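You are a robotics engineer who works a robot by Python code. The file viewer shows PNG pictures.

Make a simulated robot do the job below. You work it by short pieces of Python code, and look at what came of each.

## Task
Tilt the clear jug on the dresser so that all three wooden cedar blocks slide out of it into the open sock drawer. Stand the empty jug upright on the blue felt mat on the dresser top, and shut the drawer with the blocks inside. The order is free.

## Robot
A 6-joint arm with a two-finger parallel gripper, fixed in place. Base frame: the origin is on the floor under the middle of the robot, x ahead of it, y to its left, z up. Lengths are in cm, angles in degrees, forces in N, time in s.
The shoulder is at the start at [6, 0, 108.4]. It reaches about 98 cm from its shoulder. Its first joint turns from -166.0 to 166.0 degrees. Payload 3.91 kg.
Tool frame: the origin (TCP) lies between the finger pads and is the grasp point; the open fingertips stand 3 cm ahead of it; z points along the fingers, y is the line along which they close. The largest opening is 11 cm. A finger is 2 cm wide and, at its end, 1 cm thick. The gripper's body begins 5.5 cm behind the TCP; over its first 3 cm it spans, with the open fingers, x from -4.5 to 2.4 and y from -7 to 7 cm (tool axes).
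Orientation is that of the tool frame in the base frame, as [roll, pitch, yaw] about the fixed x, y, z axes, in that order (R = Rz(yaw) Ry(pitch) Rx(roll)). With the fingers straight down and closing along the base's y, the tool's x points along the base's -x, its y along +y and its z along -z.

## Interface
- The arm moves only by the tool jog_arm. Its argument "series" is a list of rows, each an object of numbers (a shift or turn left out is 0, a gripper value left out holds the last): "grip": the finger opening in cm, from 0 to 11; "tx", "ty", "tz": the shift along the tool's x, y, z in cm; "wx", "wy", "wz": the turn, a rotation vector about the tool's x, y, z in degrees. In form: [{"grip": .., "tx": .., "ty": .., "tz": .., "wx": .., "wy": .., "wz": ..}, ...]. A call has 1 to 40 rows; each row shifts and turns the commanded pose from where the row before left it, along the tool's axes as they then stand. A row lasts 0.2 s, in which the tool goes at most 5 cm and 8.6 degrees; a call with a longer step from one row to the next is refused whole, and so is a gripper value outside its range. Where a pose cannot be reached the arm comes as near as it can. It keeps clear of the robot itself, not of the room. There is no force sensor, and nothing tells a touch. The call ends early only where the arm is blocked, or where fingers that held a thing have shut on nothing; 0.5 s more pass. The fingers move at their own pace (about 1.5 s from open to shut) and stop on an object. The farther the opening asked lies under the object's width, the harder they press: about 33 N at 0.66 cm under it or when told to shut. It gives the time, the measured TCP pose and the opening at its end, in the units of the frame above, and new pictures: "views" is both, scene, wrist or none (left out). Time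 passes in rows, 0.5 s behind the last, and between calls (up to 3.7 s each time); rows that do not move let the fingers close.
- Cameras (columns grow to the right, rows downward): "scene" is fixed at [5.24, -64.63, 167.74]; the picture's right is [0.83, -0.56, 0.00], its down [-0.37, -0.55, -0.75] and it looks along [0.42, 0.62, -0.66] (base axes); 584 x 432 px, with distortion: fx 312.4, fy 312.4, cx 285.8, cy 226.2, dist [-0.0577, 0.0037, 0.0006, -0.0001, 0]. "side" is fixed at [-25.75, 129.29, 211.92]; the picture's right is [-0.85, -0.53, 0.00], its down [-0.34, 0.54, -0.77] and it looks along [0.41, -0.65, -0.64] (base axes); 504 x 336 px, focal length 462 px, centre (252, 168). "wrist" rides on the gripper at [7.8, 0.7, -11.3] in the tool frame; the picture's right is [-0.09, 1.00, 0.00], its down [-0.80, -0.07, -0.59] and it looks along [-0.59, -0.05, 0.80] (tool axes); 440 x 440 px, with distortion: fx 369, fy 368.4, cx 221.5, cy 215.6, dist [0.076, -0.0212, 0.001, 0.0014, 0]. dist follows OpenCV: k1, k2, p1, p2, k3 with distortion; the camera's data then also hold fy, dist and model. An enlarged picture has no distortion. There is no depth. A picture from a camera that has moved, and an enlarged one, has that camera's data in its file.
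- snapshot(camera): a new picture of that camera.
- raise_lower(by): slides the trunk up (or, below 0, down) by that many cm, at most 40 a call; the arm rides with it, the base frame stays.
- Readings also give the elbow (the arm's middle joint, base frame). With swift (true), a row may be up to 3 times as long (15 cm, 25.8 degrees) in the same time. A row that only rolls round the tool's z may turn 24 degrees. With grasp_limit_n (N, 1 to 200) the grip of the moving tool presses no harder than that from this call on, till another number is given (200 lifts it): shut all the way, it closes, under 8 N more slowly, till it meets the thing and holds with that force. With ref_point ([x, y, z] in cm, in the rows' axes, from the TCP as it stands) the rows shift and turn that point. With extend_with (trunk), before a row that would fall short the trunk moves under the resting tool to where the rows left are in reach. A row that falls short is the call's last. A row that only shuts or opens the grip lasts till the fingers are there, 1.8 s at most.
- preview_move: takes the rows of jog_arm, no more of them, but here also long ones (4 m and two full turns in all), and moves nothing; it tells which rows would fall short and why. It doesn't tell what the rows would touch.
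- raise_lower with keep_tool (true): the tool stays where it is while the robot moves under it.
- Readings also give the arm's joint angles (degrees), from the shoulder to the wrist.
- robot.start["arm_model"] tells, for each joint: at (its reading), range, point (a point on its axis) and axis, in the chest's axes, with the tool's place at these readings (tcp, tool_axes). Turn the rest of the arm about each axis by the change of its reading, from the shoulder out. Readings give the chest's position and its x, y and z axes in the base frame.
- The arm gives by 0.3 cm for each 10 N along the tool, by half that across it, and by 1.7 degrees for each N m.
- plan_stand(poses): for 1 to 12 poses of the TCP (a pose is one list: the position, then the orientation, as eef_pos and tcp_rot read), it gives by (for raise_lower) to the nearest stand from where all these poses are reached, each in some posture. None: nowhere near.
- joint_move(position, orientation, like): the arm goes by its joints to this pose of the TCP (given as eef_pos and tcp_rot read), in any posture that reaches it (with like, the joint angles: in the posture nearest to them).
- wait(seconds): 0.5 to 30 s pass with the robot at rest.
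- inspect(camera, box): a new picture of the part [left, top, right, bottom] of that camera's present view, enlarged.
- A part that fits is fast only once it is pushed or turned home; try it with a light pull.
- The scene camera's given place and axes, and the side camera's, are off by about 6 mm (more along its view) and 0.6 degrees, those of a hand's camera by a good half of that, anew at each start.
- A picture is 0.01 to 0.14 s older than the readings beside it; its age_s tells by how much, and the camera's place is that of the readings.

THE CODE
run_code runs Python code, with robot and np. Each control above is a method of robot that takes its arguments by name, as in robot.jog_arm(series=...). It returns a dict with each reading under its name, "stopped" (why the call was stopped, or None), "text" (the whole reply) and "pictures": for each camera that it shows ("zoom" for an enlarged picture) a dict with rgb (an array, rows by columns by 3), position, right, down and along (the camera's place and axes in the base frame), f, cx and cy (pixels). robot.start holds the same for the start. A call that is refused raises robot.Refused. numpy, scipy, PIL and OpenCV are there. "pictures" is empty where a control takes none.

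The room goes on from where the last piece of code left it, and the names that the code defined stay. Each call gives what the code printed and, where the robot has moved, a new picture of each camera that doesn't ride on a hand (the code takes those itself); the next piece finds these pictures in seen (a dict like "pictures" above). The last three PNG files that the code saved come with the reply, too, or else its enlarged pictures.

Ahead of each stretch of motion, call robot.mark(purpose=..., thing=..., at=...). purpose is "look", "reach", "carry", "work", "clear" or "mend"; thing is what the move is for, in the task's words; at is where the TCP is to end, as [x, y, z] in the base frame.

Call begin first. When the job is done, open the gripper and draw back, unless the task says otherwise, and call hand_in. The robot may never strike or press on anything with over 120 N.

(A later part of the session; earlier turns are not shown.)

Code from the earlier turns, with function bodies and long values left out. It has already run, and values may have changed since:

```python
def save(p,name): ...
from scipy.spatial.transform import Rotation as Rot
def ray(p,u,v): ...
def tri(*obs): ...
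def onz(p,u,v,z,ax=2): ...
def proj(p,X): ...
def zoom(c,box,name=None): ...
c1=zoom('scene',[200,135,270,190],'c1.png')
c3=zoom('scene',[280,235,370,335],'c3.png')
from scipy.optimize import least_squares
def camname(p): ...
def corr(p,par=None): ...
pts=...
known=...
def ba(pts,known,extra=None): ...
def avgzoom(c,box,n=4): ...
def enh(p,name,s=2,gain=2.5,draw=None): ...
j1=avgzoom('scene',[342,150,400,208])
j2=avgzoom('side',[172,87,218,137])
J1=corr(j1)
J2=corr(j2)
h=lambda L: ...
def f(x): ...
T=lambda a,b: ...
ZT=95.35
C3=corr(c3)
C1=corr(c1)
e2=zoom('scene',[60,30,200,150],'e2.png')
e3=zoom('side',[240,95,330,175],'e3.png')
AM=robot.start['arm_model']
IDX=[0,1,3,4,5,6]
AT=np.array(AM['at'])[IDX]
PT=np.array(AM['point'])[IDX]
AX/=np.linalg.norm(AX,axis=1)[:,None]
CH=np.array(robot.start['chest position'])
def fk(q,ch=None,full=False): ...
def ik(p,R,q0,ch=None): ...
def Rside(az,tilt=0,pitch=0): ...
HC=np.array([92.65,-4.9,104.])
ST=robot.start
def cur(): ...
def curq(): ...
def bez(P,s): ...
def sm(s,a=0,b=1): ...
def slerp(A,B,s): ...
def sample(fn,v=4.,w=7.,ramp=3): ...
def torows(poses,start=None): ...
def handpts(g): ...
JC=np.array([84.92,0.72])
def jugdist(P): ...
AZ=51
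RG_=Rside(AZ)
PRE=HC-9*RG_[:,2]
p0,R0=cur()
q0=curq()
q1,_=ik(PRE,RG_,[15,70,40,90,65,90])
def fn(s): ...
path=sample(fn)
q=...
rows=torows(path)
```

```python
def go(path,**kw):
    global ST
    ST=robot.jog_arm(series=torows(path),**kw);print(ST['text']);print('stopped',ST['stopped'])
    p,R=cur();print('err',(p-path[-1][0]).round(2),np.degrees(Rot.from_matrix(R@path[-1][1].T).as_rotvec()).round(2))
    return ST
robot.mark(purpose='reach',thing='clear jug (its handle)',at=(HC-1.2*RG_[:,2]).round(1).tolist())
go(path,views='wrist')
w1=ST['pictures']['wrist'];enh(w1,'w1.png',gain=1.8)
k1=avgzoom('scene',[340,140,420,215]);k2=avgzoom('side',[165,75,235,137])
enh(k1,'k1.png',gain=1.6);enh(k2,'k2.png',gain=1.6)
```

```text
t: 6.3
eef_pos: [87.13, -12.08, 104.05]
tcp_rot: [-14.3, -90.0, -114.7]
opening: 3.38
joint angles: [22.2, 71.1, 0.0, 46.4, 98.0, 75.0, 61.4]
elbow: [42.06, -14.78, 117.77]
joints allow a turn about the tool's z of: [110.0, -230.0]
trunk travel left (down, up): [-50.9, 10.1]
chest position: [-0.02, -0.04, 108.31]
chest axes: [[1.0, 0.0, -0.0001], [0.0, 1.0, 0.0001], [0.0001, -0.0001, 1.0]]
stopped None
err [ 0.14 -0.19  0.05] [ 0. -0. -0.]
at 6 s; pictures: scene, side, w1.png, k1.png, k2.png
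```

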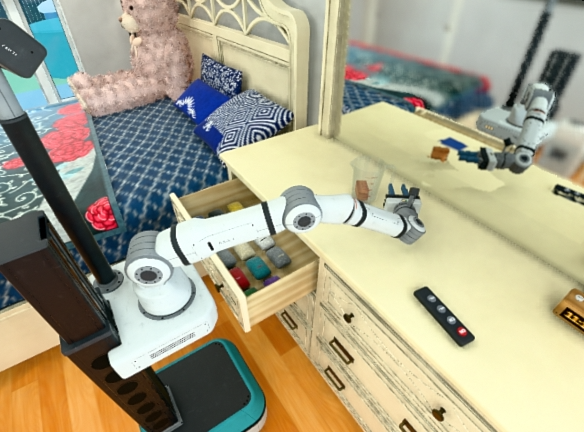

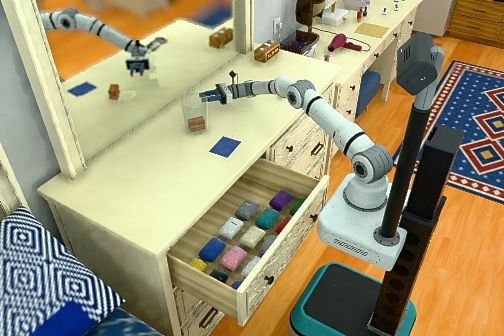

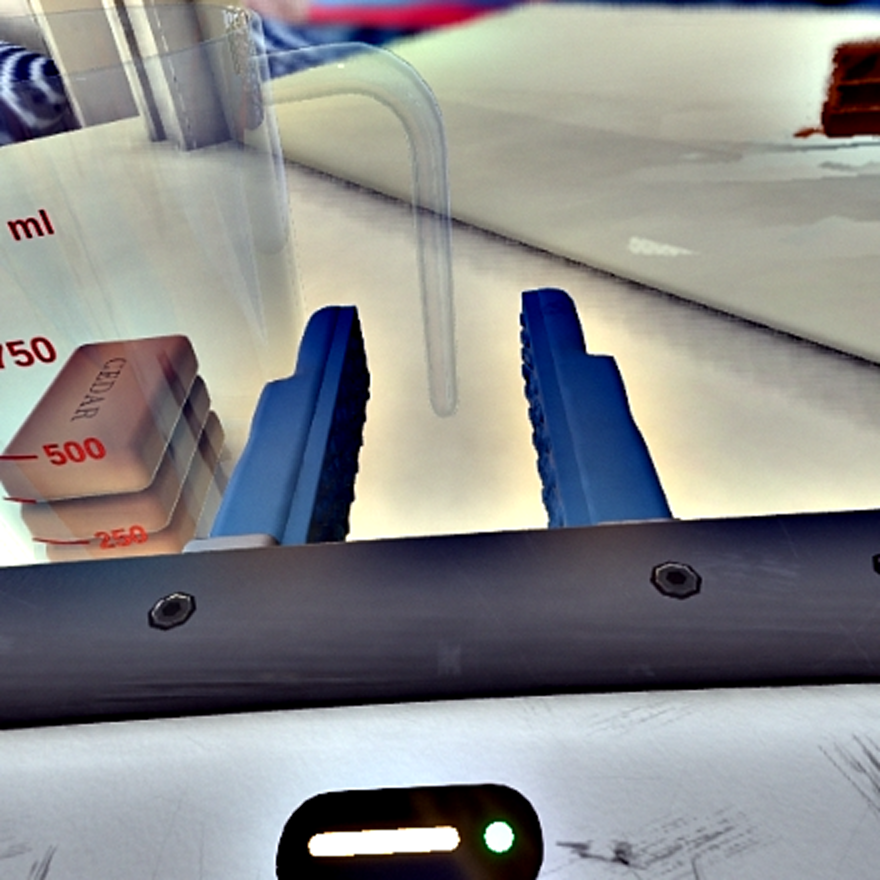

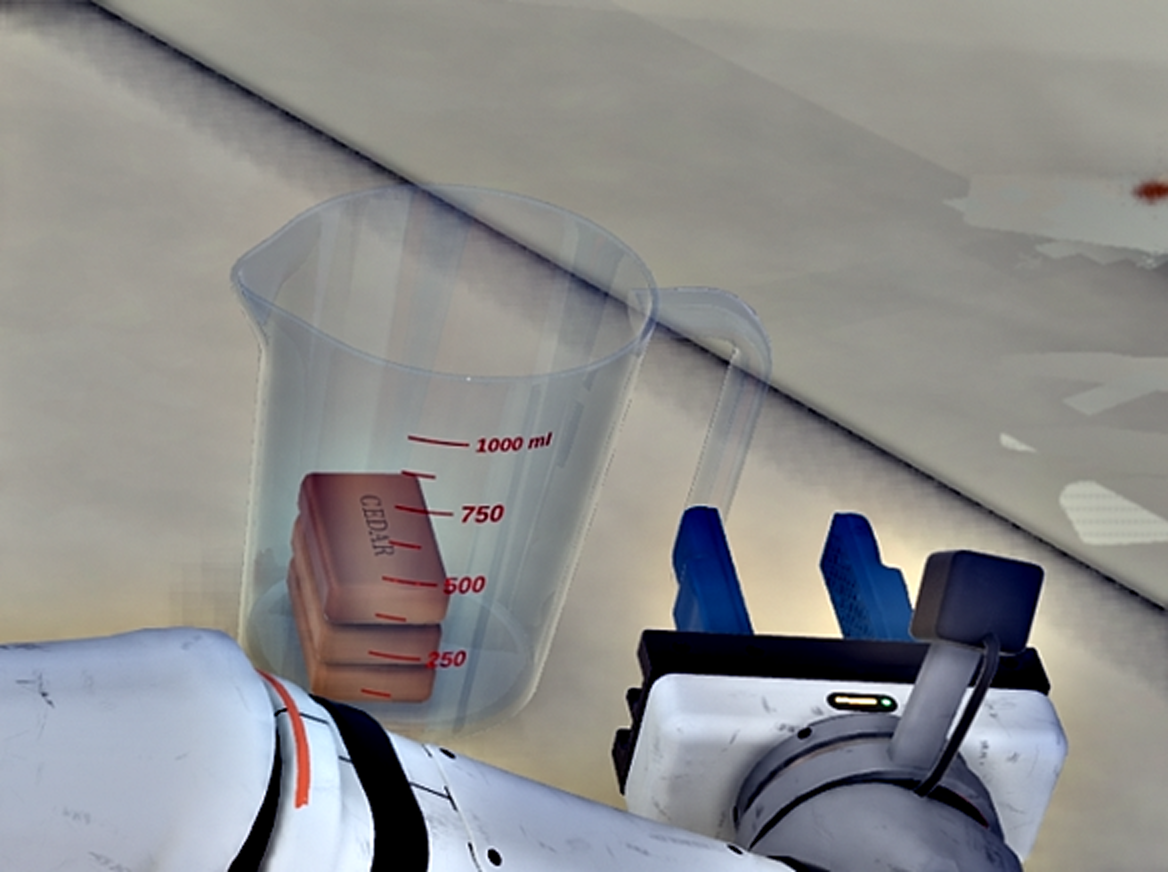

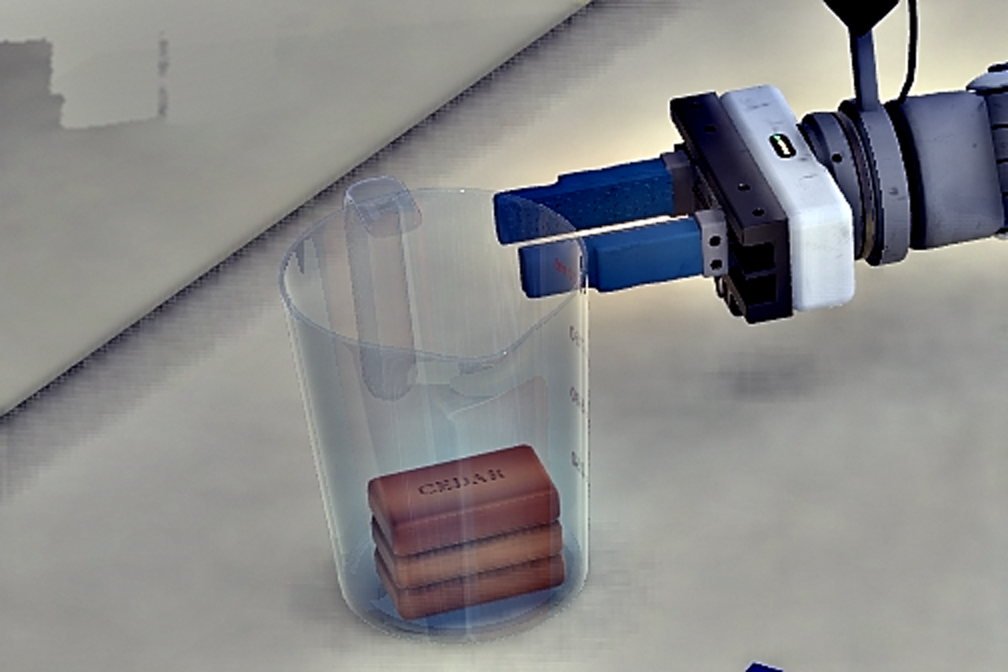

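```python
W1=corr(w1);p,R=cur()
hh=lambda a:h([a])[0]
loc=lambda X:(R.T@(np.array(X)-p)).round(2)
X=tri((J1,*hh((857,600))),(J2,*hh((428,322))),(W1,*hh((444,403))));print('handle end',X,loc(X[0]))
X=tri((J1,*hh((453,527))),(J2,*hh((520,437))),(W1,*hh((100,391))));print('block',X,loc(X[0]))
def ontool(W,uv,z):
    o,d=ray(W,*hh(uv));o=R.T@(o-p);d=R.T@d;return (o+d*(z-o[2])/d[2]).round(2)
for uv in [(413,200),(451,200),(417,260),(454,260),(421,320),(456,320),(428,390),(458,390),(296,260),(302,320)]: print(uv,ontool(W1,uv,9))
print('tips',ontool(W1,(357,306),3),ontool(W1,(523,291),3))
K1=corr(k1);K2=corr(k2)
print('tip proj',(proj(K1,[p+R@[1,1.69,3],p+R@[1,-1.69,3]])*2).round(),(proj(K2,[p+R@[1,1.69,3],p+R@[-1,1.69,3],p+R@[-1,-2.69,3]])*2).round())
n1=zoom('scene',[305,250,395,335],'n1.png');n2=zoom('side',[255,125,330,180],'n2.png')
```

```text
handle end (array([92.6 , -4.79, 98.51]), [0.06, 0.2, 0.26]) [-5.54 -0.34  9.11]
block (array([ 83.89,   1.3 , 100.49]), [0.18, 0.13, 0.3]) [ -3.56 -10.94   8.36]
(413, 200) [ 1.08 -0.73  9.  ]
(451, 200) [0.99 0.31 9.  ]
(417, 260) [-0.66 -0.81  9.  ]
(454, 260) [-0.76  0.25  9.  ]
(421, 320) [-2.6 -0.9  9. ]
(456, 320) [-2.7   0.16  9.  ]
(428, 390) [-5.17 -0.95  9.  ]
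(458, 390) [-5.26  0.03  9.  ]
(296, 260) [-0.36 -4.3   9.  ]
(302, 320) [-2.29 -4.52  9.  ]
tips [ 1.   -1.75  3.  ] [1.03 1.77 3.  ]
tip proj [[830. 526.]
 [718. 521.]] [[510. 207.]
 [514. 249.]
 [540. 302.]]
at 6 s; pictures: n1.png, n2.png
```

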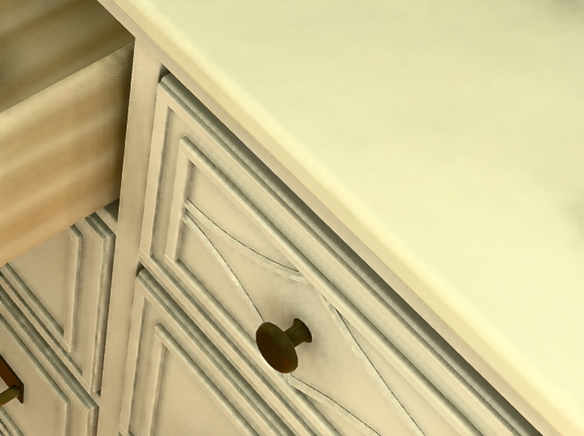

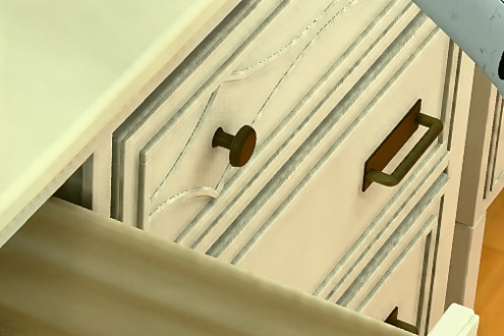

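```python
pts2=dict(pts)
pts2['hend']=[(j1,*hh((857,600))),(j2,*hh((428,322))),(w1,*hh((444,400)))]
pts2['cedar']=[(j1,*hh((453,527))),(j2,*hh((520,437))),(w1,*hh((101,388)))]
pts2['500']=[(j1,*hh((568,604))),(w1,*hh((74,451)))]
pts2['250']=[(j1,*hh((544,700))),(w1,*hh((121,537)))]
pts2['ml']=[(j1,*hh((666,417))),(w1,*hh((31,226)))]
pts2['nk']=[(n1,275,349),(n2,244,146)]
pts2['ncorner']=[(n1,161,82),(n2,122,141)]
pA,RA=cur()
for L in (3,3.3):
    kn=[((P[0],P[1],124.82-L),a,b,c) for P,a,b,c in known]+[(pA+RA@[1,1.69,L],k1,*hh((833,514))),(pA+RA@[1,-1.69,L],k1,*hh((719,508))),(pA+RA@[-1,1.69,L],k2,*hh((500,246))),(pA+RA@[-1,-2.69,L],k2,*hh((526,298))),(pA+RA@[1,1.69,L],w1,*hh((522,290))),(pA+RA@[1,-1.69,L],w1,*hh((358,305)))]
    s=ba(pts2,kn)
    if L==3: CAL3=s.x[:18]
```

```text
[[-0.25  0.19  0.3  -0.29 -0.37  0.16]
 [-0.4  -0.35  0.17  0.09 -0.02  0.35]
 [ 0.13 -0.   -0.14  0.04 -0.16  0.02]] cost 10.013675226304194 1.2155095097787125
matA [60.96 10.64 95.48] [0.09 0.1  0.09]
matB [69.86 11.5  95.48] [0.09 0.1  0.09]
matC [70.9  -0.4  95.48] [0.1  0.1  0.09]
matD [62.05 -1.18 95.47] [0.09 0.1  0.09]
blk [39.93 47.75 72.68] [0.12 0.13 0.16]
dfi [26.2  57.26 87.12] [0.1  0.12 0.11]
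dfo [24.64 57.19 87.14] [0.1  0.12 0.13]
dni [26.25 -9.73 87.11] [0.11 0.14 0.12]
dno [24.55 -9.58 87.08] [0.11 0.14 0.15]
k1 [22.2  41.58 77.29] [0.16 0.19 0.22]
k2 [22.1   5.99 77.29] [0.19 0.25 0.22]
on [ 62.64 -56.22  97.61] [0.16 0.12 0.15]
volm [ 64.52 -45.6   97.61] [0.15 0.12 0.15]
corner [52.89 63.82 94.83] [0.2  0.21 0.19]
hend [92.34 -4.98 98.47] [0.12 0.12 0.11]
cedar [ 83.71   1.15 100.45] [0.1  0.12 0.1 ]
500 [ 81.88  -4.28 101.97] [0.11 0.15 0.12]
250 [82.   -4.09 98.92] [0.12 0.16 0.14]
ml [ 82.91  -5.12 107.38] [0.11 0.15 0.09]
nk [ 52.19 -29.18  77.27] [0.14 0.13 0.19]
ncorner [ 54.48 -13.66  86.98] [0.13 0.13 0.15]
[[-0.23  0.27  0.54 -0.25 -0.34 -0.06]
 [-0.11 -0.05  0.17  0.15 -0.16  0.31]
 [ 0.12 -0.15  0.04 -0.04 -0.11 -0.  ]] cost 8.37467667115199 1.0383013171459272
matA [61.1  10.78 95.36] [0.09 0.1  0.09]
matB [70.01 11.66 95.36] [0.09 0.1  0.09]
matC [71.08 -0.23 95.37] [0.1  0.1  0.09]
matD [62.22 -1.04 95.36] [0.09 0.1  0.09]
blk [40.05 47.8  72.44] [0.12 0.13 0.16]
dfi [26.25 57.29 86.88] [0.1  0.12 0.11]
dfo [24.7  57.22 86.87] [0.1  0.12 0.13]
dni [26.46 -9.69 86.88] [0.11 0.13 0.12]
dno [24.76 -9.56 86.89] [0.11 0.14 0.15]
k1 [22.29 41.59 77.04] [0.16 0.19 0.22]
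k2 [22.3   6.01 77.04] [0.19 0.25 0.22]
on [ 62.94 -56.08  97.52] [0.16 0.12 0.15]
volm [ 64.79 -45.45  97.52] [0.15 0.12 0.15]
corner [52.92 63.94 94.66] [0.2  0.21 0.19]
hend [92.53 -4.76 98.42] [0.12 0.12 0.12]
cedar [ 83.87   1.36 100.39] [0.1  0.12 0.1 ]
500 [ 82.03  -4.1  101.94] [0.11 0.15 0.12]
250 [82.14 -3.92 98.89] [0.12 0.16 0.14]
ml [ 83.05  -4.93 107.35] [0.11 0.15 0.09]
nk [ 52.47 -29.08  77.14] [0.14 0.13 0.19]
ncorner [ 54.7  -13.54  86.85] [0.13 0.13 0.15]
at 6 s; pictures: none, as the robot has not moved
```

```python
CAL=(CAL3+s.x[:18])/2
J1=corr(j1);J2=corr(j2);W1=corr(w1);p,R=cur()
for uv in [(908,345),(962,345),(873,470),(925,470),(840,575),(888,580)]: print('scene',uv,ontool(J1,uv,8.95))
for uv in [(413,200),(451,200),(417,260),(454,260),(421,320),(456,320),(428,390),(458,390)]: print(uv,ontool(W1,uv,8.95))
sj=least_squares(f,[85,0,110,5.5,95.4,4.5]);print(sj.x.round(2),loc([sj.x[0],sj.x[1],104]))
w2=avgzoom('wrist',[110,0,330,220]);enh(w2,'w2.png',gain=2)
```

```text
scene (908, 345) [ 1.87 -0.78  8.95]
scene (962, 345) [1.93 0.51 8.95]
scene (873, 470) [-1.78 -0.83  8.95]
scene (925, 470) [-1.71  0.43  8.95]
scene (840, 575) [-4.97 -0.97  8.95]
scene (888, 580) [-5.05  0.25  8.95]
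(413, 200) [ 1.14 -0.73  8.95]
(451, 200) [1.05 0.3  8.95]
(417, 260) [-0.58 -0.82  8.95]
(454, 260) [-0.68  0.25  8.95]
(421, 320) [-2.51 -0.91  8.95]
(456, 320) [-2.61  0.15  8.95]
(428, 390) [-5.07 -0.95  8.95]
(458, 390) [-5.15  0.02  8.95]
[ 84.72   0.6  109.72   5.91  95.43   5.06] [-0.05 -9.85  8.33]
at 6 s; pictures: w2.png
```

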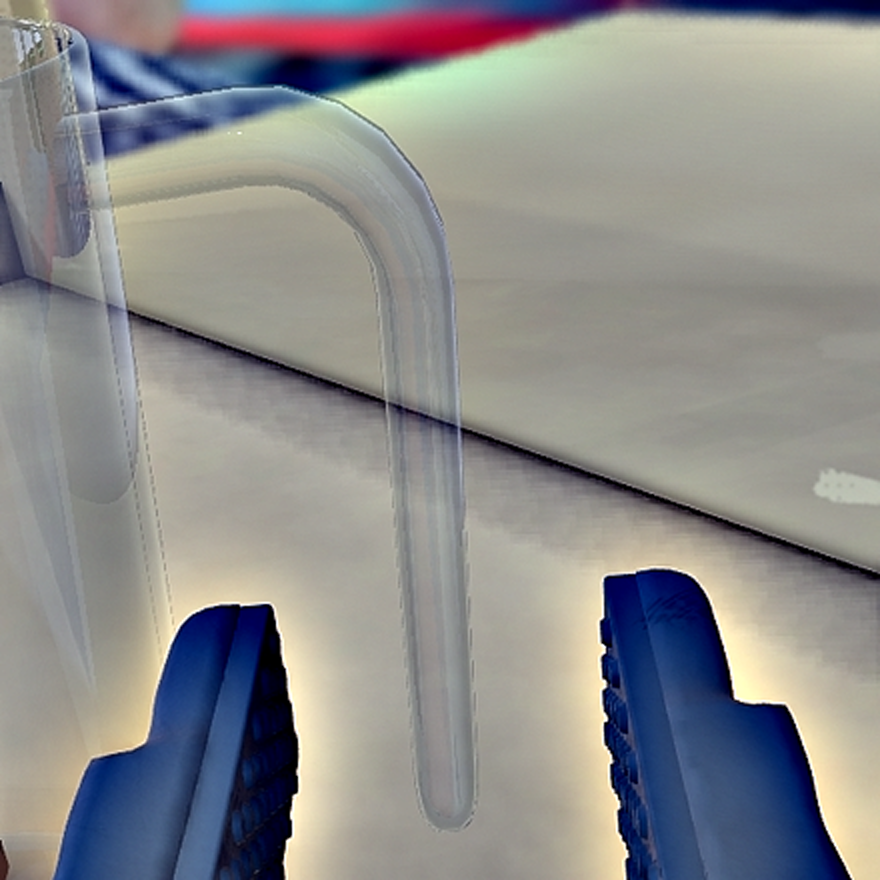

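```python
p,R=cur()
HC=p+R@[0,-0.25,8.95];RGR=Rside(52,-2);PG=HC-1.3*RGR[:,2]
print(HC,PG,ik(PG,RGR,curq()))
def fn(s):
    lat=(PG-p)-R[:,2]*np.dot(PG-p,R[:,2])
    return p+(PG-p-lat)*s+lat*sm(s,0,.5),slerp(R,RGR,sm(s,0,.6))
path=sample(fn,v=2.,ramp=2)
print(robot.preview_move(series=torows(path))['text'])
robot.mark(purpose='reach',thing='clear jug (its handle)',at=PG.round(1).tolist())
go(path+[(PG,RGR),(PG,RGR,0)],views='wrist')
w3=ST['pictures']['wrist'];enh(w3,'w3.png',gain=1.6)
k3=avgzoom('scene',[340,140,420,215]);k4=avgzoom('side',[165,75,235,137])
enh(k3,'k3.png',gain=1.6);enh(k4,'k4.png',gain=1.6)
```

```text
[ 92.56813101  -4.96721355 104.05      ] [ 91.76777109  -5.99162753 104.05      ] (array([16.81967552, 79.89700957, 27.69362218, 96.67781591, 69.85135766,
       73.21832241]), np.float64(7.568308409269435e-13))
every row is in reach
t: 8.7
eef_pos: [91.79, -5.89, 104.04]
tcp_rot: [-89.6, -87.9, -38.3]
opening: 0.93
joint angles: [16.7, 79.9, 0.0, 27.8, 96.7, 69.9, 73.0]
elbow: [44.41, -11.47, 111.82]
joints allow a turn about the tool's z of: [100.0, -240.0]
trunk travel left (down, up): [-50.9, 10.1]
chest position: [-0.01, -0.03, 108.31]
chest axes: [[1.0, 0.0, -0.0003], [0.0, 1.0, 0.0], [0.0003, 0.0, 1.0]]
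stopped None
err [ 0.02  0.1  -0.01] [0.07 0.07 0.1 ]
at 9 s; pictures: scene, side, w3.png, k3.png, k4.png
```

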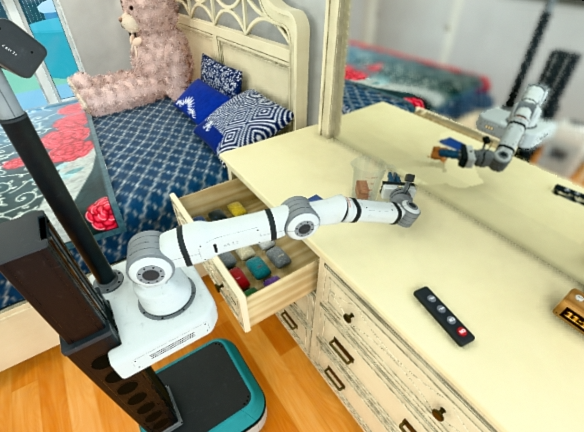

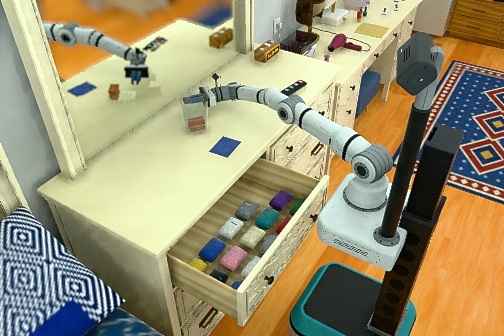

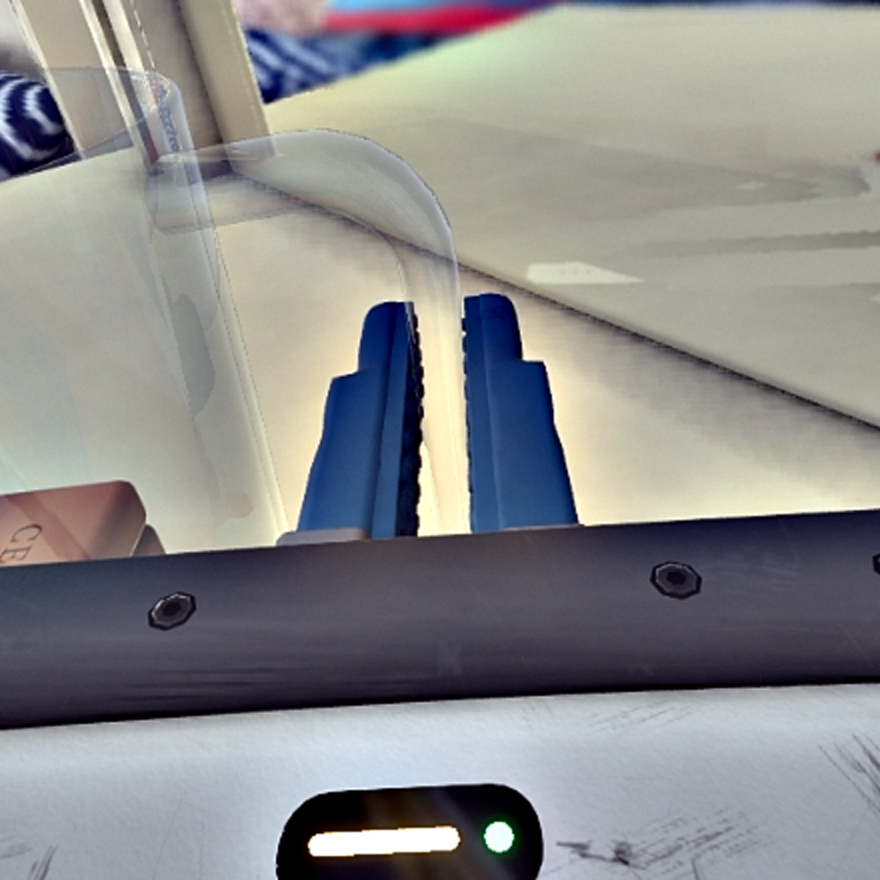

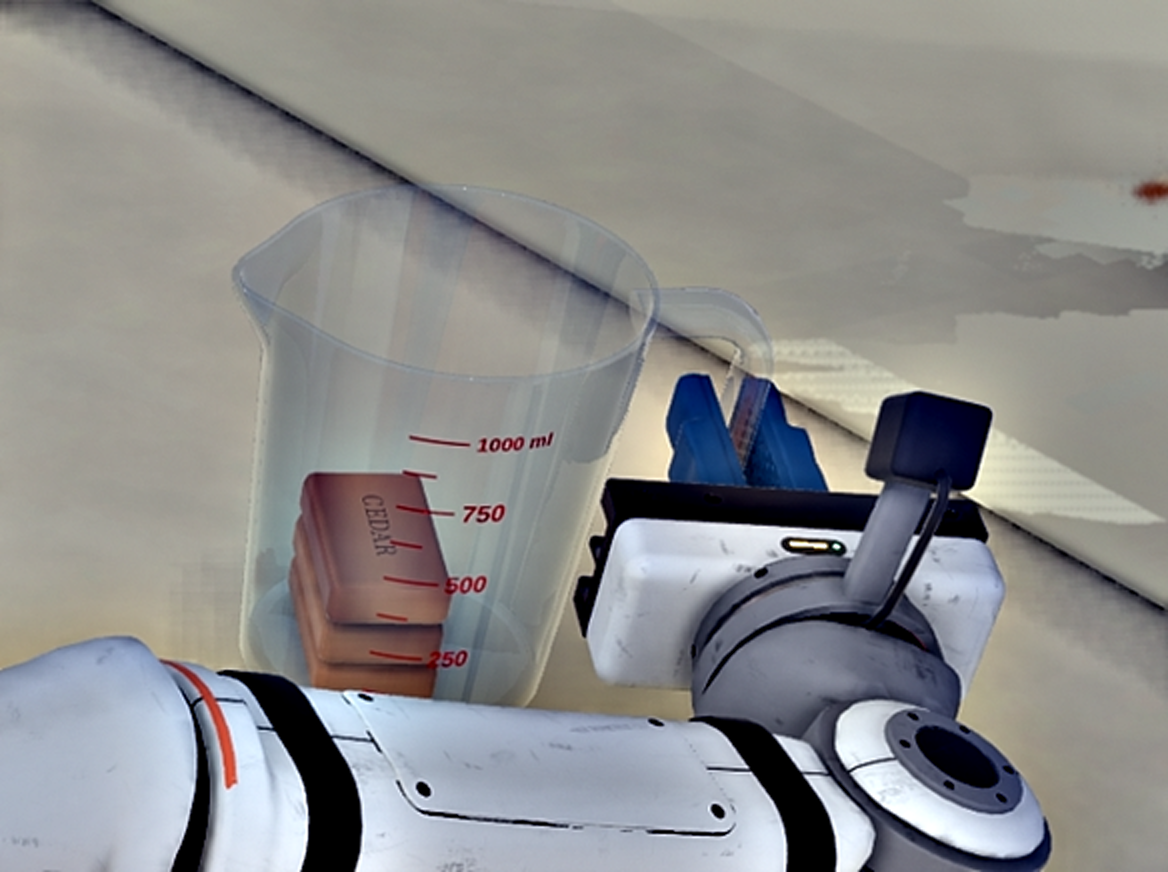

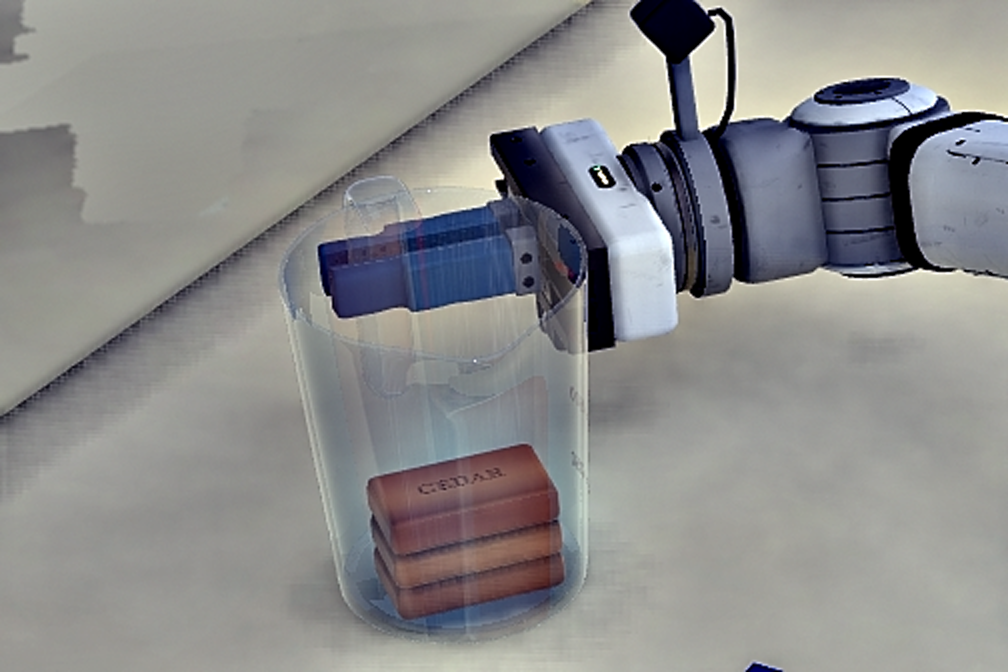

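```python
PG0,RG0=cur();JC=np.array([84.77,0.58]);ZB=95.25
an=np.linspace(0,2*np.pi,24,endpoint=False)
JW=np.array([[JC[0]+r*np.cos(a),JC[1]+r*np.sin(a),z] for r,z in((5.06,ZB),(5.35,100),(5.65,105),(5.95,109.75)) for a in an]+[[79.2,4.95,109.65],[JC[0],JC[1],ZB]])
JT=(JW-PG0)@RG0;LIP=JT[-2];BASE=JT[-1];print(LIP,BASE)
def Rj(az,tilt=0):
    a=np.radians(az);z=np.array([np.cos(a),np.sin(a),0])
    return Rot.from_rotvec(-np.radians(tilt)*z).as_matrix()@Rot.from_euler('z',az-52.1,degrees=True).as_matrix()@RG0
def boxd(P,lo,hi): return np.linalg.norm(np.maximum(np.maximum(np.array(lo)-P,P-np.array(hi)),0),axis=1).min()
BOX={'dresser':([52.2,-120,0],[115,64.5,ZB]),'front':([24.5,-9.8,67],[26.5,57.4,87.2]),'socks':([26,-9,67],[55,57,73.5]),'chest':([-20,-16,80],[20,16,93]),'sh':([-4,-10,90],[16,10,117])}
def check(path,jug=True,g=1):
    q=curq()
    for P in path:
        q,e=ik(P[0],P[1],q);H=handpts(g)@P[1].T+P[0];Jw=JT@P[1].T+P[0]
        print(P[0].round(1),q.round(0),round(e,2),'H',[round(float(boxd(H,*b)),1) for b in BOX.values()],*(('J',[round(float(boxd(Jw,*b)),1) for b in BOX.values()][:3],'lip',Jw[-2].round(1)) if jug else ()))
AZP=92;PC=np.array([52.,23.,107.5])
def carry(s): return bez([PG0,PG0+[-1,0,7],[78,2,110.5],[60,19,109.5],PC],s),Rj(52.1+(AZP-52.1)*sm(s,.12,1))
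pc=sample(carry,v=3.2,w=5,ramp=4);check(pc)
from scipy.interpolate import PchipInterpolator as PI
POUR=PI([0,45,90,125,150],[PC,[48.5,23,105.3],[41.2,23,101.3],[35.3,23,99.5],[32.8,23,98]])
def pour(t): return POUR(t),Rj(AZP+t/125*4,t)
pp=sample(lambda s:pour(145*s),v=2,w=7,ramp=2);print();check(pp)
print(robot.preview_move(series=torows([carry(.1),carry(.5),carry(1)]+pp))['text'])
```

```text
[  4.99799292 -16.78783885   0.82117813] [-9.13291173 -9.18531224  0.79079864]
[ 91.7  -5.9 104.6] [17. 79. 29. 97. 70. 73.] 0.0 H [4.4, 50.8, 36.2, 54.1, 57.7] J [0.6, 53.8, 33.2] lip [ 79.1   5.  110.2]
[ 91.2  -5.7 105.7] [17. 76. 34. 97. 70. 71.] 0.0 H [5.5, 50.6, 36.8, 53.9, 57.3] J [1.7, 53.5, 33.6] lip [ 78.6   5.2 111.3]
[ 90.1  -5.1 107. ] [17. 71. 42. 99. 70. 68.] 0.0 H [6.8, 49.9, 37.0, 53.1, 56.0] J [3.0, 52.7, 33.8] lip [ 77.5   5.8 112.6]
[ 88.3  -3.9 108.1] [ 16.  66.  51. 100.  72.  64.] 0.0 H [7.8, 48.7, 36.9, 51.8, 54.4] J [4.1, 51.0, 33.3] lip [ 75.5   6.7 113.7]
[ 85.8  -2.3 108.9] [ 16.  61.  58. 100.  74.  61.] 0.0 H [8.6, 47.2, 36.3, 50.4, 52.5] J [4.8, 48.6, 32.3] lip [ 72.6   7.8 114.5]
[ 83.4  -0.5 109.3] [15. 58. 65. 99. 76. 58.] 0.0 H [9.1, 45.9, 35.7, 49.0, 50.9] J [5.3, 46.2, 31.3] lip [ 69.7   8.9 115. ]
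[ 81.    1.3 109.6] [14. 55. 70. 98. 78. 56.] 0.0 H [9.4, 44.6, 35.0, 47.7, 49.3] J [5.6, 43.6, 30.2] lip [ 66.8   9.9 115.2]
[ 78.6   3.1 109.7] [14. 53. 75. 97. 81. 53.] 0.0 H [9.5, 43.3, 34.3, 46.5, 47.9] J [5.7, 41.1, 29.3] lip [ 63.9  11.  115.4]
[ 76.1   4.9 109.8] [13. 51. 80. 96. 83. 51.] 0.0 H [9.5, 42.1, 33.7, 45.3, 46.5] J [5.8, 38.6, 28.5] lip [ 61.1  12.  115.4]
[ 73.8   6.8 109.8] [12. 49. 84. 95. 84. 49.] 0.0 H [9.5, 40.8, 33.1, 44.2, 45.1] J [5.7, 36.2, 27.9] lip [ 58.4  13.  115.4]
[ 71.4   8.7 109.7] [10. 47. 88. 94. 86. 47.] 0.0 H [9.5, 39.4, 32.6, 43.0, 43.8] J [5.7, 33.8, 27.5] lip [ 55.7  14.  115.3]
[ 69.   10.5 109.6] [ 9. 45. 92. 93. 87. 45.] 0.0 H [9.3, 37.7, 32.2, 41.4, 42.6] J [5.6, 31.5, 27.3] lip [ 53.   15.1 115.2]
[ 66.6  12.4 109.4] [ 8. 44. 95. 92. 88. 43.] 0.0 H [9.2, 36.0, 31.8, 39.6, 41.3] J [5.4, 29.1, 27.2] lip [ 50.4  16.2 115.1]
[ 64.3  14.3 109.3] [ 6. 42. 99. 91. 89. 41.] 0.0 H [9.0, 34.2, 31.3, 37.7, 39.7] J [5.2, 26.9, 27.0] lip [ 47.9  17.3 114.9]
[ 61.9  16.2 109. ] [  4.  41. 102.  90.  90.  39.] 0.0 H [8.8, 32.5, 30.9, 35.8, 37.8] J [5.0, 24.6, 26.7] lip [ 45.4  18.4 114.6]
[ 59.5  18.  108.8] [  3.  39. 105.  90.  90.  37.] 0.0 H [8.5, 30.7, 30.4, 33.9, 35.9] J [4.7, 22.5, 26.5] lip [ 42.9  19.5 114.4]
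[ 57.   19.8 108.4] [  1.  38. 109.  90.  90.  35.] 0.0 H [8.2, 28.9, 30.0, 31.9, 33.8] J [4.4, 20.3, 26.2] lip [ 40.5  20.7 114.1]
[ 55.1  21.2 108.1] [ -1.  37. 112.  90.  90.  33.] 0.0 H [7.9, 27.2, 29.6, 30.0, 32.1] J [4.4, 18.5, 25.8] lip [ 38.5  21.7 113.7]
[ 53.6  22.1 107.8] [ -2.  36. 114.  90.  90.  31.] 0.0 H [7.6, 25.9, 29.3, 28.6, 30.7] J [4.9, 17.2, 25.6] lip [ 36.9  22.5 113.5]
[ 52.5  22.7 107.6] [ -3.  36. 116.  91.  90.  30.] 0.0 H [7.4, 25.0, 29.1, 27.6, 29.8] J [5.5, 16.3, 25.3] lip [ 35.9  23.  113.2]
[ 52.   23.  107.5] [ -3.  36. 117.  91.  89.  30.] 0.0 H [7.2, 24.5, 29.0, 27.1, 29.3] J [5.8, 15.9, 25.2] lip [ 35.4  23.2 113.1]

[ 51.9  23.  107.4] [ -3.  36. 117.  91.  90.  27.] 0.0 H [7.2, 24.4, 28.9, 27.0, 29.4] J [5.5, 15.6, 24.6] lip [ 35.1  23.2 112.4]
[ 51.7  23.  107.3] [ -3.  36. 117.  91.  90.  22.] 0.0 H [7.0, 24.1, 28.7, 27.0, 29.0] J [4.8, 15.2, 23.3] lip [ 34.5  23.2 110.8]
[ 51.3  23.  107. ] [ -3.  36. 118.  91.  90.  15.] 0.0 H [6.8, 23.7, 27.7, 26.9, 28.5] J [3.8, 14.9, 21.5] lip [ 33.8  23.1 108.5]
[ 50.8  23.  106.7] [ -3.  36. 119.  90.  90.   7.] 0.0 H [6.6, 23.3, 26.7, 26.9, 28.0] J [3.0, 15.0, 19.8] lip [ 33.3  23.  106.1]
[ 50.2  23.  106.3] [ -3.  36. 120.  90.  90.  -1.] 0.0 H [6.1, 23.0, 25.7, 26.3, 27.5] J [2.3, 15.1, 18.3] lip [ 32.9  22.9 103.6]
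[ 49.6  23.  105.9] [ -3.  36. 120.  90.  90.  -9.] 0.0 H [5.7, 22.8, 24.9, 25.3, 26.7] J [1.6, 14.8, 17.0] lip [ 32.7  22.9 101.2]
[ 48.9  23.  105.5] [ -3.  36. 122.  90.  90. -17.] 0.0 H [5.2, 22.2, 24.1, 24.4, 25.1] J [1.1, 13.1, 15.8] lip [32.7 22.9 98.7]
[ 48.1  23.  105.1] [ -3.  36. 123.  90.  90. -25.] 0.0 H [4.8, 21.1, 23.4, 23.6, 23.6] J [0.8, 11.2, 14.9] lip [32.9 22.9 96.4]
[ 47.2  23.  104.5] [ -3.  37. 124.  90.  90. -34.] 0.0 H [4.5, 19.9, 22.7, 22.7, 22.0] J [0.5, 9.5, 14.1] lip [33.1 22.9 94.1]
[ 46.1  23.  103.8] [ -4.  37. 126.  90.  90. -43.] 0.0 H [4.4, 18.6, 22.0, 21.8, 20.5] J [0.6, 8.3, 13.4] lip [33.4 22.9 91.8]
[ 44.9  23.  103.2] [ -4.  37. 128.  89.  90. -52.] 0.0 H [4.6, 17.4, 21.4, 19.4, 18.9] J [0.8, 7.6, 12.9] lip [33.7 23.  89.7]
[ 43.7  23.  102.5] [ -4.  38. 129.  89.  90. -61.] 0.0 H [4.9, 16.2, 21.0, 17.0, 17.5] J [1.2, 7.7, 12.7] lip [34.2 23.1 87.7]
[ 42.4  23.  101.8] [ -4.  38. 131.  89.  90. -70.] 0.0 H [5.3, 15.2, 20.7, 14.8, 16.3] J [1.6, 8.2, 12.6] lip [34.8 23.2 86.1]
[ 41.2  23.  101.3] [ -4.  38. 133.  89.  90. -79.] 0.0 H [5.8, 13.4, 20.6, 12.9, 15.2] J [1.9, 8.6, 11.2] lip [35.5 23.3 84.7]
[ 40.   23.  100.9] [ -4.  39. 135.  89.  90. -88.] 0.0 H [6.2, 11.4, 20.2, 11.3, 13.9] J [1.7, 8.8, 10.3] lip [36.3 23.5 83.8]
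[ 38.8  23.  100.5] [ -4.  39. 136.  89.  90. -97.] 0.0 H [6.6, 9.6, 19.7, 9.9, 12.5] J [1.5, 8.8, 9.6] lip [37.2 23.7 83.1]
[ 37.5  23.  100.2] [  -4.   39.  138.   89.   90. -106.] 0.0 H [7.2, 8.0, 19.3, 8.9, 11.3] J [1.4, 8.6, 9.2] lip [38.  23.9 82.7]
[36.4 23.  99.9] [  -5.   39.  140.   89.   90. -115.] 0.0 H [7.7, 6.4, 19.0, 8.0, 10.3] J [1.4, 8.4, 9.1] lip [38.9 24.1 82.6]
[35.4 23.  99.5] [  -5.   40.  141.   89.   90. -123.] 0.0 H [8.2, 5.1, 18.5, 6.4, 9.6] J [1.5, 8.1, 9.2] lip [40.  24.3 82.7]
[34.6 23.  99.1] [  -5.   41.  142.   89.   90. -132.] 0.0 H [8.7, 3.9, 17.2, 5.3, 9.3] J [1.6, 7.9, 9.5] lip [41.1 24.5 83. ]
[33.8 23.  98.7] [  -5.   41.  143.   89.   90. -140.] 0.0 H [9.2, 3.2, 15.9, 4.9, 9.2] J [1.8, 7.7, 10.0] lip [42.3 24.8 83.5]
[33.4 23.  98.5] [  -5.   42.  143.   89.   90. -146.] 0.0 H [9.6, 3.0, 15.2, 4.9, 9.3] J [2.5, 7.6, 10.4] lip [43.  24.9 83.9]
[33.2 23.  98.3] [  -5.   42.  144.   88.   90. -149.] 0.0 H [9.8, 3.0, 14.8, 5.0, 9.3] J [2.9, 7.6, 10.7] lip [43.4 25.  84.2]
every row is in reach
at 9 s; pictures: scene, side
```

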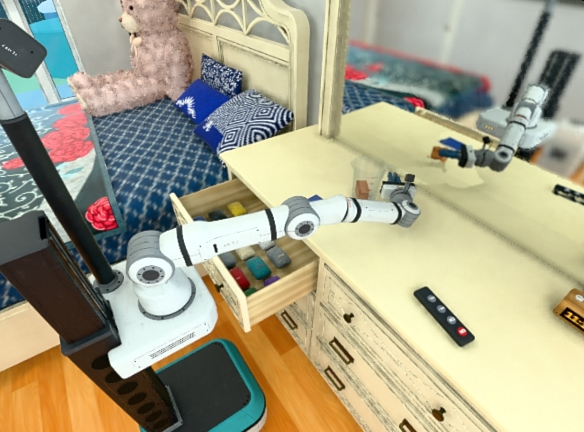

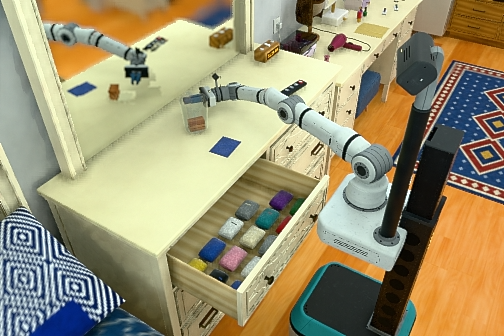

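```python
PC=np.array([50.5,23.,108.5])
pc=sample(carry,v=3.2,w=5,ramp=4)
robot.mark(purpose='carry',thing='clear jug, to over the open sock drawer',at=PC.tolist())
go(pc,views='wrist')
w4=ST['pictures']['wrist'];enh(w4,'w4.png',gain=1.6)
def around(cam,P,r):
    u,v=proj(corr(robot.start['pictures'][cam]),P)[0];return [int(u-r*1.3),int(v-r),int(u+r*1.3),int(v+r)]
def showjug(tag,r1=48,r2=40):
    p,R=cur();Jw=JT@R.T+p;out=[]
    for cam,r in(('scene',r1),('side',r2)):
        z=avgzoom(cam,around(cam,Jw.mean(0),r));enh(z,f'{tag}_{cam}.png',gain=1.4,draw=proj(corr(z),np.r_[Jw[:24],Jw[72:]]));out.append(z)
    return out
l1,l2=showjug('l')
POUR=PI([0,45,90,125,150],[PC,[46.3,23,106.6],[40.3,23,102.8],[34.8,23,100.8],[32.8,23,100]])
check(sample(lambda s:pour(145*s),v=2,w=8,ramp=1))
```

```text
t: 13.3
eef_pos: [50.55, 23.19, 108.35]
tcp_rot: [-96.5, -88.1, 8.2]
opening: 0.93
joint angles: [-3.4, 33.3, 0.0, 119.9, 91.4, 89.1, 28.6]
elbow: [30.89, 1.58, 139.64]
joints allow a turn about the tool's z of: [140.0, -200.0]
trunk travel left (down, up): [-50.9, 10.1]
chest position: [-0.02, -0.02, 108.3]
chest axes: [[1.0, 0.0, -0.0002], [0.0, 1.0, -0.0001], [0.0002, 0.0001, 1.0]]
stopped None
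err [ 0.05  0.19 -0.15] [-0.22 -0.22 -0.3 ]
[ 50.2  23.  108.4] [ -3.  33. 120.  91.  90.  25.] 0.0 H [8.2, 23.7, 29.9, 25.9, 27.6] J [7.2, 15.1, 25.2] lip [ 33.3  23.2 112.9]
[ 49.6  23.  108.2] [ -3.  33. 121.  91.  90.  17.] 0.0 H [8.0, 23.1, 29.1, 25.6, 26.8] J [6.3, 14.2, 23.2] lip [ 32.2  23.1 110.4]
[ 48.9  23.  107.9] [ -3.  33. 122.  91.  90.   8.] 0.0 H [7.9, 22.5, 28.0, 25.3, 26.1] J [5.5, 13.8, 21.3] lip [ 31.4  23.  107.8]
[ 48.2  23.  107.6] [ -3.  33. 123.  90.  90.  -1.] 0.0 H [7.8, 22.0, 27.0, 25.0, 25.4] J [4.7, 14.0, 19.7] lip [ 30.8  23.  105.1]
[ 47.4  23.  107.2] [ -3.  33. 124.  90.  90. -10.] 0.0 H [7.7, 21.6, 26.1, 24.1, 24.6] J [4.1, 13.7, 18.2] lip [ 30.6  22.9 102.4]
[ 46.6  23.  106.8] [ -3.  33. 126.  90.  90. -18.] 0.0 H [7.5, 21.3, 25.3, 23.0, 22.8] J [3.6, 13.1, 17.0] lip [30.5 22.9 99.8]
[ 45.8  23.  106.3] [ -4.  33. 127.  90.  90. -28.] 0.0 H [7.2, 20.4, 24.6, 22.0, 21.1] J [3.3, 11.0, 16.0] lip [30.7 22.9 97.3]
[ 44.8  23.  105.7] [ -4.  33. 128.  90.  90. -37.] 0.0 H [6.9, 19.0, 23.9, 21.0, 19.5] J [3.0, 8.9, 15.2] lip [31.1 22.9 94.8]
[ 43.9  23.  105. ] [ -4.  34. 130.  90.  90. -46.] 0.0 H [6.7, 17.8, 23.2, 20.2, 18.1] J [2.8, 7.3, 14.6] lip [31.7 23.  92.4]
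[ 42.8  23.  104.3] [ -4.  34. 131.  90.  90. -56.] 0.0 H [6.6, 16.6, 22.7, 18.1, 16.7] J [2.7, 6.6, 14.3] lip [32.4 23.  90.1]
[ 41.7  23.  103.6] [ -4.  35. 133.  89.  90. -66.] 0.0 H [6.7, 15.5, 22.3, 15.7, 15.6] J [2.7, 6.9, 14.3] lip [33.3 23.2 88.2]
[ 40.6  23.  103. ] [ -4.  35. 134.  89.  90. -76.] 0.0 H [6.7, 14.7, 22.1, 13.6, 14.6] J [2.8, 7.7, 13.1] lip [34.3 23.3 86.6]
[ 39.5  23.  102.4] [ -4.  36. 136.  89.  90. -85.] 0.0 H [6.9, 13.0, 21.8, 11.7, 13.4] J [2.6, 8.2, 11.9] lip [35.4 23.5 85.4]
[ 38.2  23.  102. ] [ -4.  36. 138.  89.  90. -95.] 0.0 H [7.3, 10.9, 21.1, 9.9, 11.9] J [2.2, 8.4, 11.0] lip [36.4 23.7 84.5]
[ 36.8  23.  101.5] [  -5.   37.  140.   89.   90. -105.] 0.0 H [7.9, 9.0, 20.6, 8.6, 10.6] J [2.1, 8.4, 10.5] lip [37.4 23.9 84. ]
[ 35.6  23.  101.1] [  -5.   37.  141.   89.   90. -115.] 0.0 H [8.5, 7.3, 20.3, 7.8, 9.6] J [2.0, 8.3, 10.3] lip [38.5 24.1 83.8]
[ 34.7  23.  100.8] [  -5.   37.  143.   89.   90. -124.] 0.0 H [9.0, 5.9, 19.5, 6.5, 9.1] J [2.0, 8.4, 10.5] lip [39.8 24.4 84. ]
[ 34.   23.  100.5] [  -5.   38.  144.   89.   90. -133.] 0.0 H [9.5, 4.8, 18.2, 5.3, 8.9] J [2.1, 8.5, 11.1] lip [41.2 24.6 84.6]
[ 33.3  23.  100.2] [  -5.   38.  144.   89.   90. -142.] 0.0 H [10.2, 4.1, 17.1, 4.8, 9.0] J [3.5, 8.6, 12.0] lip [42.6 24.9 85.5]
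[ 33.1  23.  100.1] [  -5.   39.  145.   89.   90. -146.] 0.0 H [10.5, 4.0, 16.6, 4.9, 9.2] J [4.4, 8.6, 12.5] lip [43.3 25.  86. ]
at 13 s; pictures: scene, side, w4.png, l_scene.png, l_side.png
```

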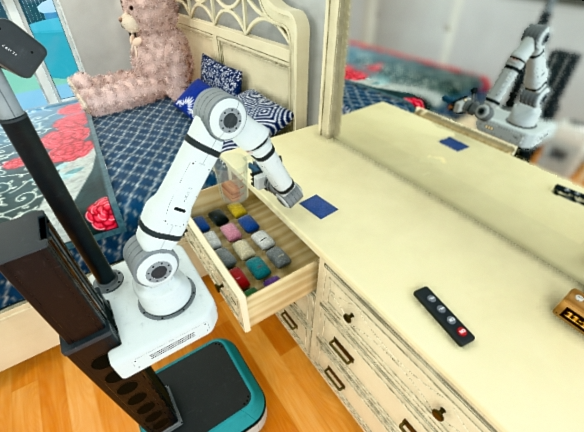

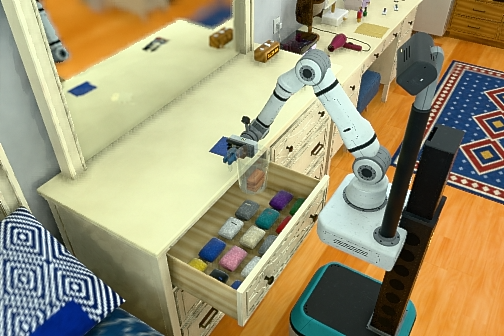

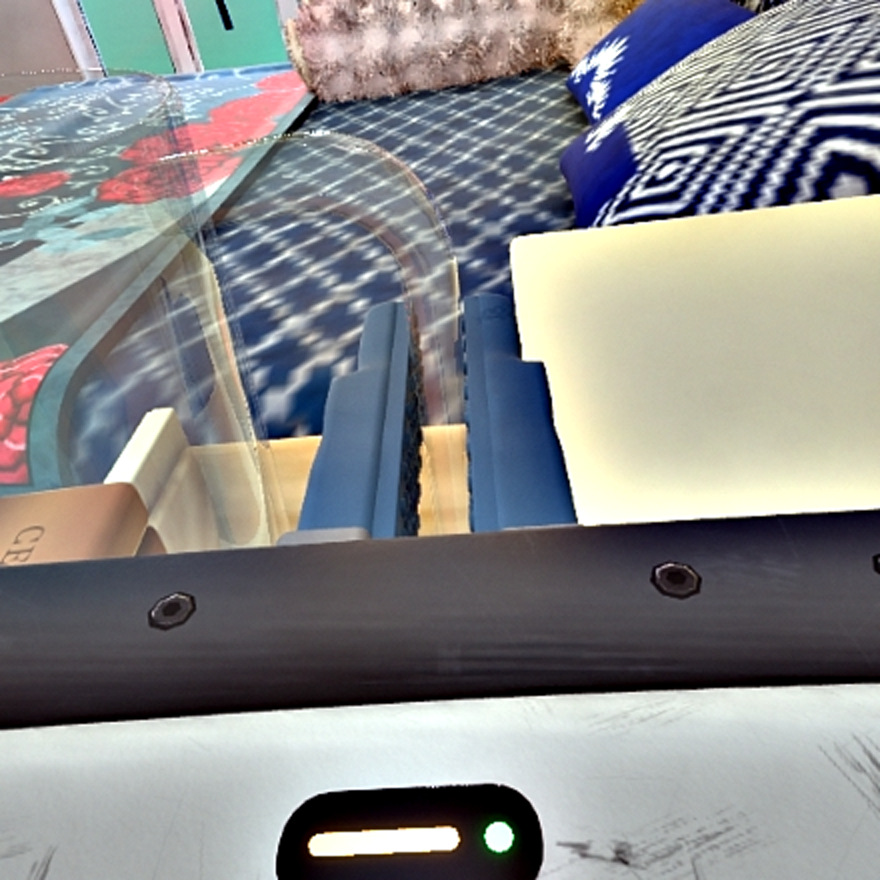

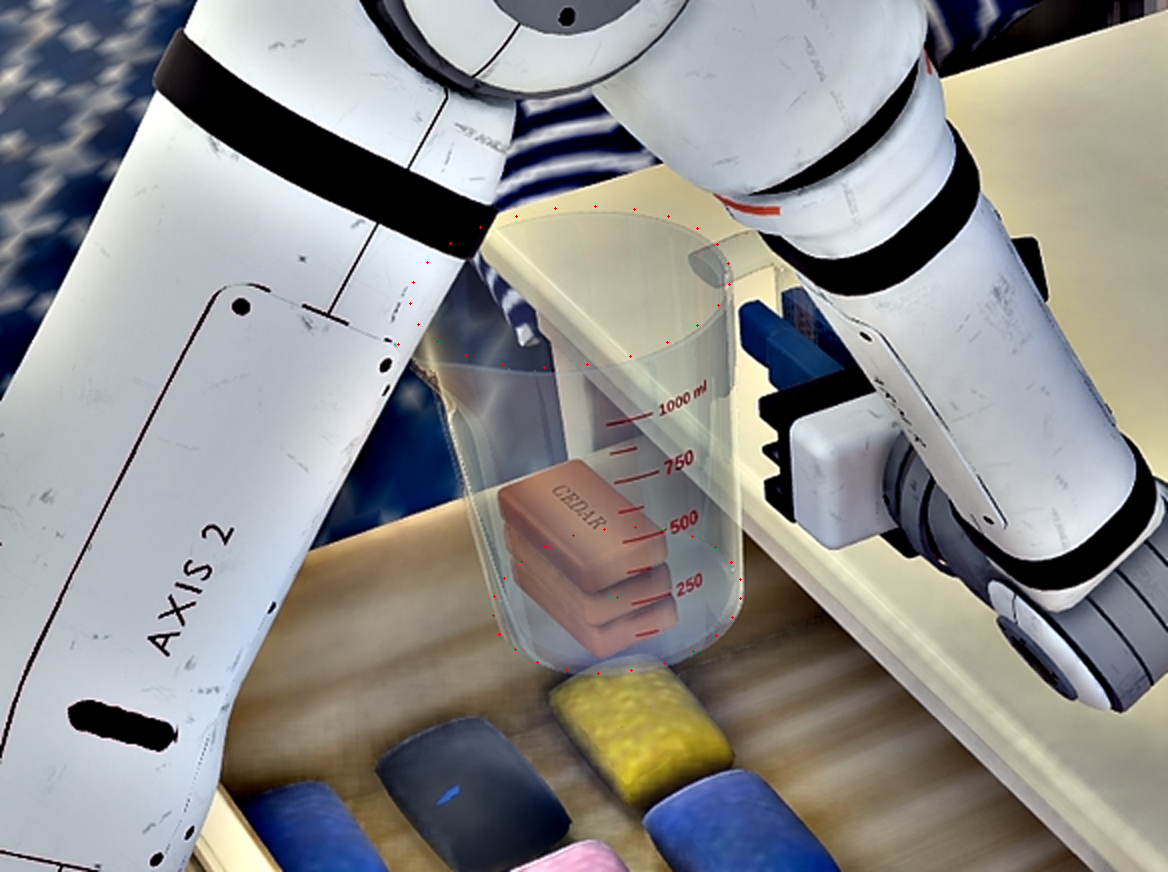

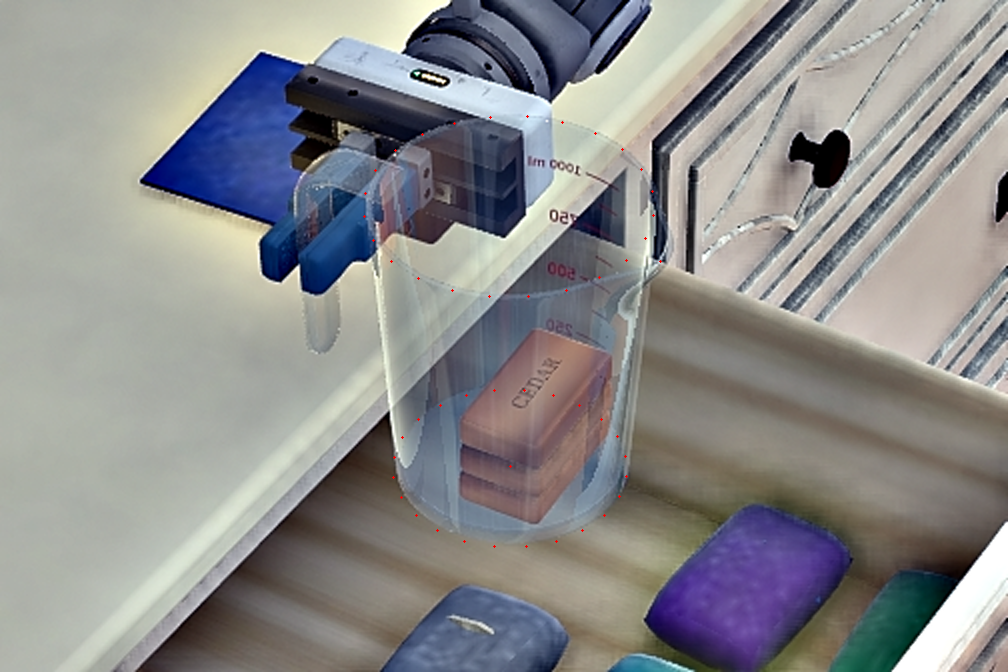

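```python
ts=np.cumsum([3,6]+[8]*9+[7,6,5,4,4,4,4,3,2]);print(ts)
pp=[pour(t) for t in ts]
print(robot.preview_move(series=torows(pp))['text'])
robot.mark(purpose='work',thing='tilt the clear jug so the cedar blocks slide into the sock drawer',at=pp[-1][0].round(1).tolist())
go(pp)
o1=zoom('scene',[165,165,320,290],'o1.png');o2=zoom('side',[185,140,335,260],'o2.png')
```

```text
[  3   9  17  25  33  41  49  57  65  73  81  88  94  99 103 107 111 115
 118 120]
every row is in reach
t: 17.8
eef_pos: [35.36, 23.03, 101.0]
tcp_rot: [90.0, 27.6, -174.0]
opening: 0.93
joint angles: [-4.8, 37.4, 0.0, 141.8, 88.7, 90.1, -117.0]
elbow: [33.32, 2.46, 138.07]
joints allow a turn about the tool's z of: [290.0, -50.0]
trunk travel left (down, up): [-50.9, 10.1]
chest position: [-0.03, -0.03, 108.31]
chest axes: [[1.0, 0.0, -0.0001], [0.0, 1.0, 0.0], [0.0001, 0.0, 1.0]]
stopped None
err [-0.04  0.03 -0.02] [-0.02  0.3   0.15]
at 18 s; pictures: scene, side, o1.png, o2.png
```

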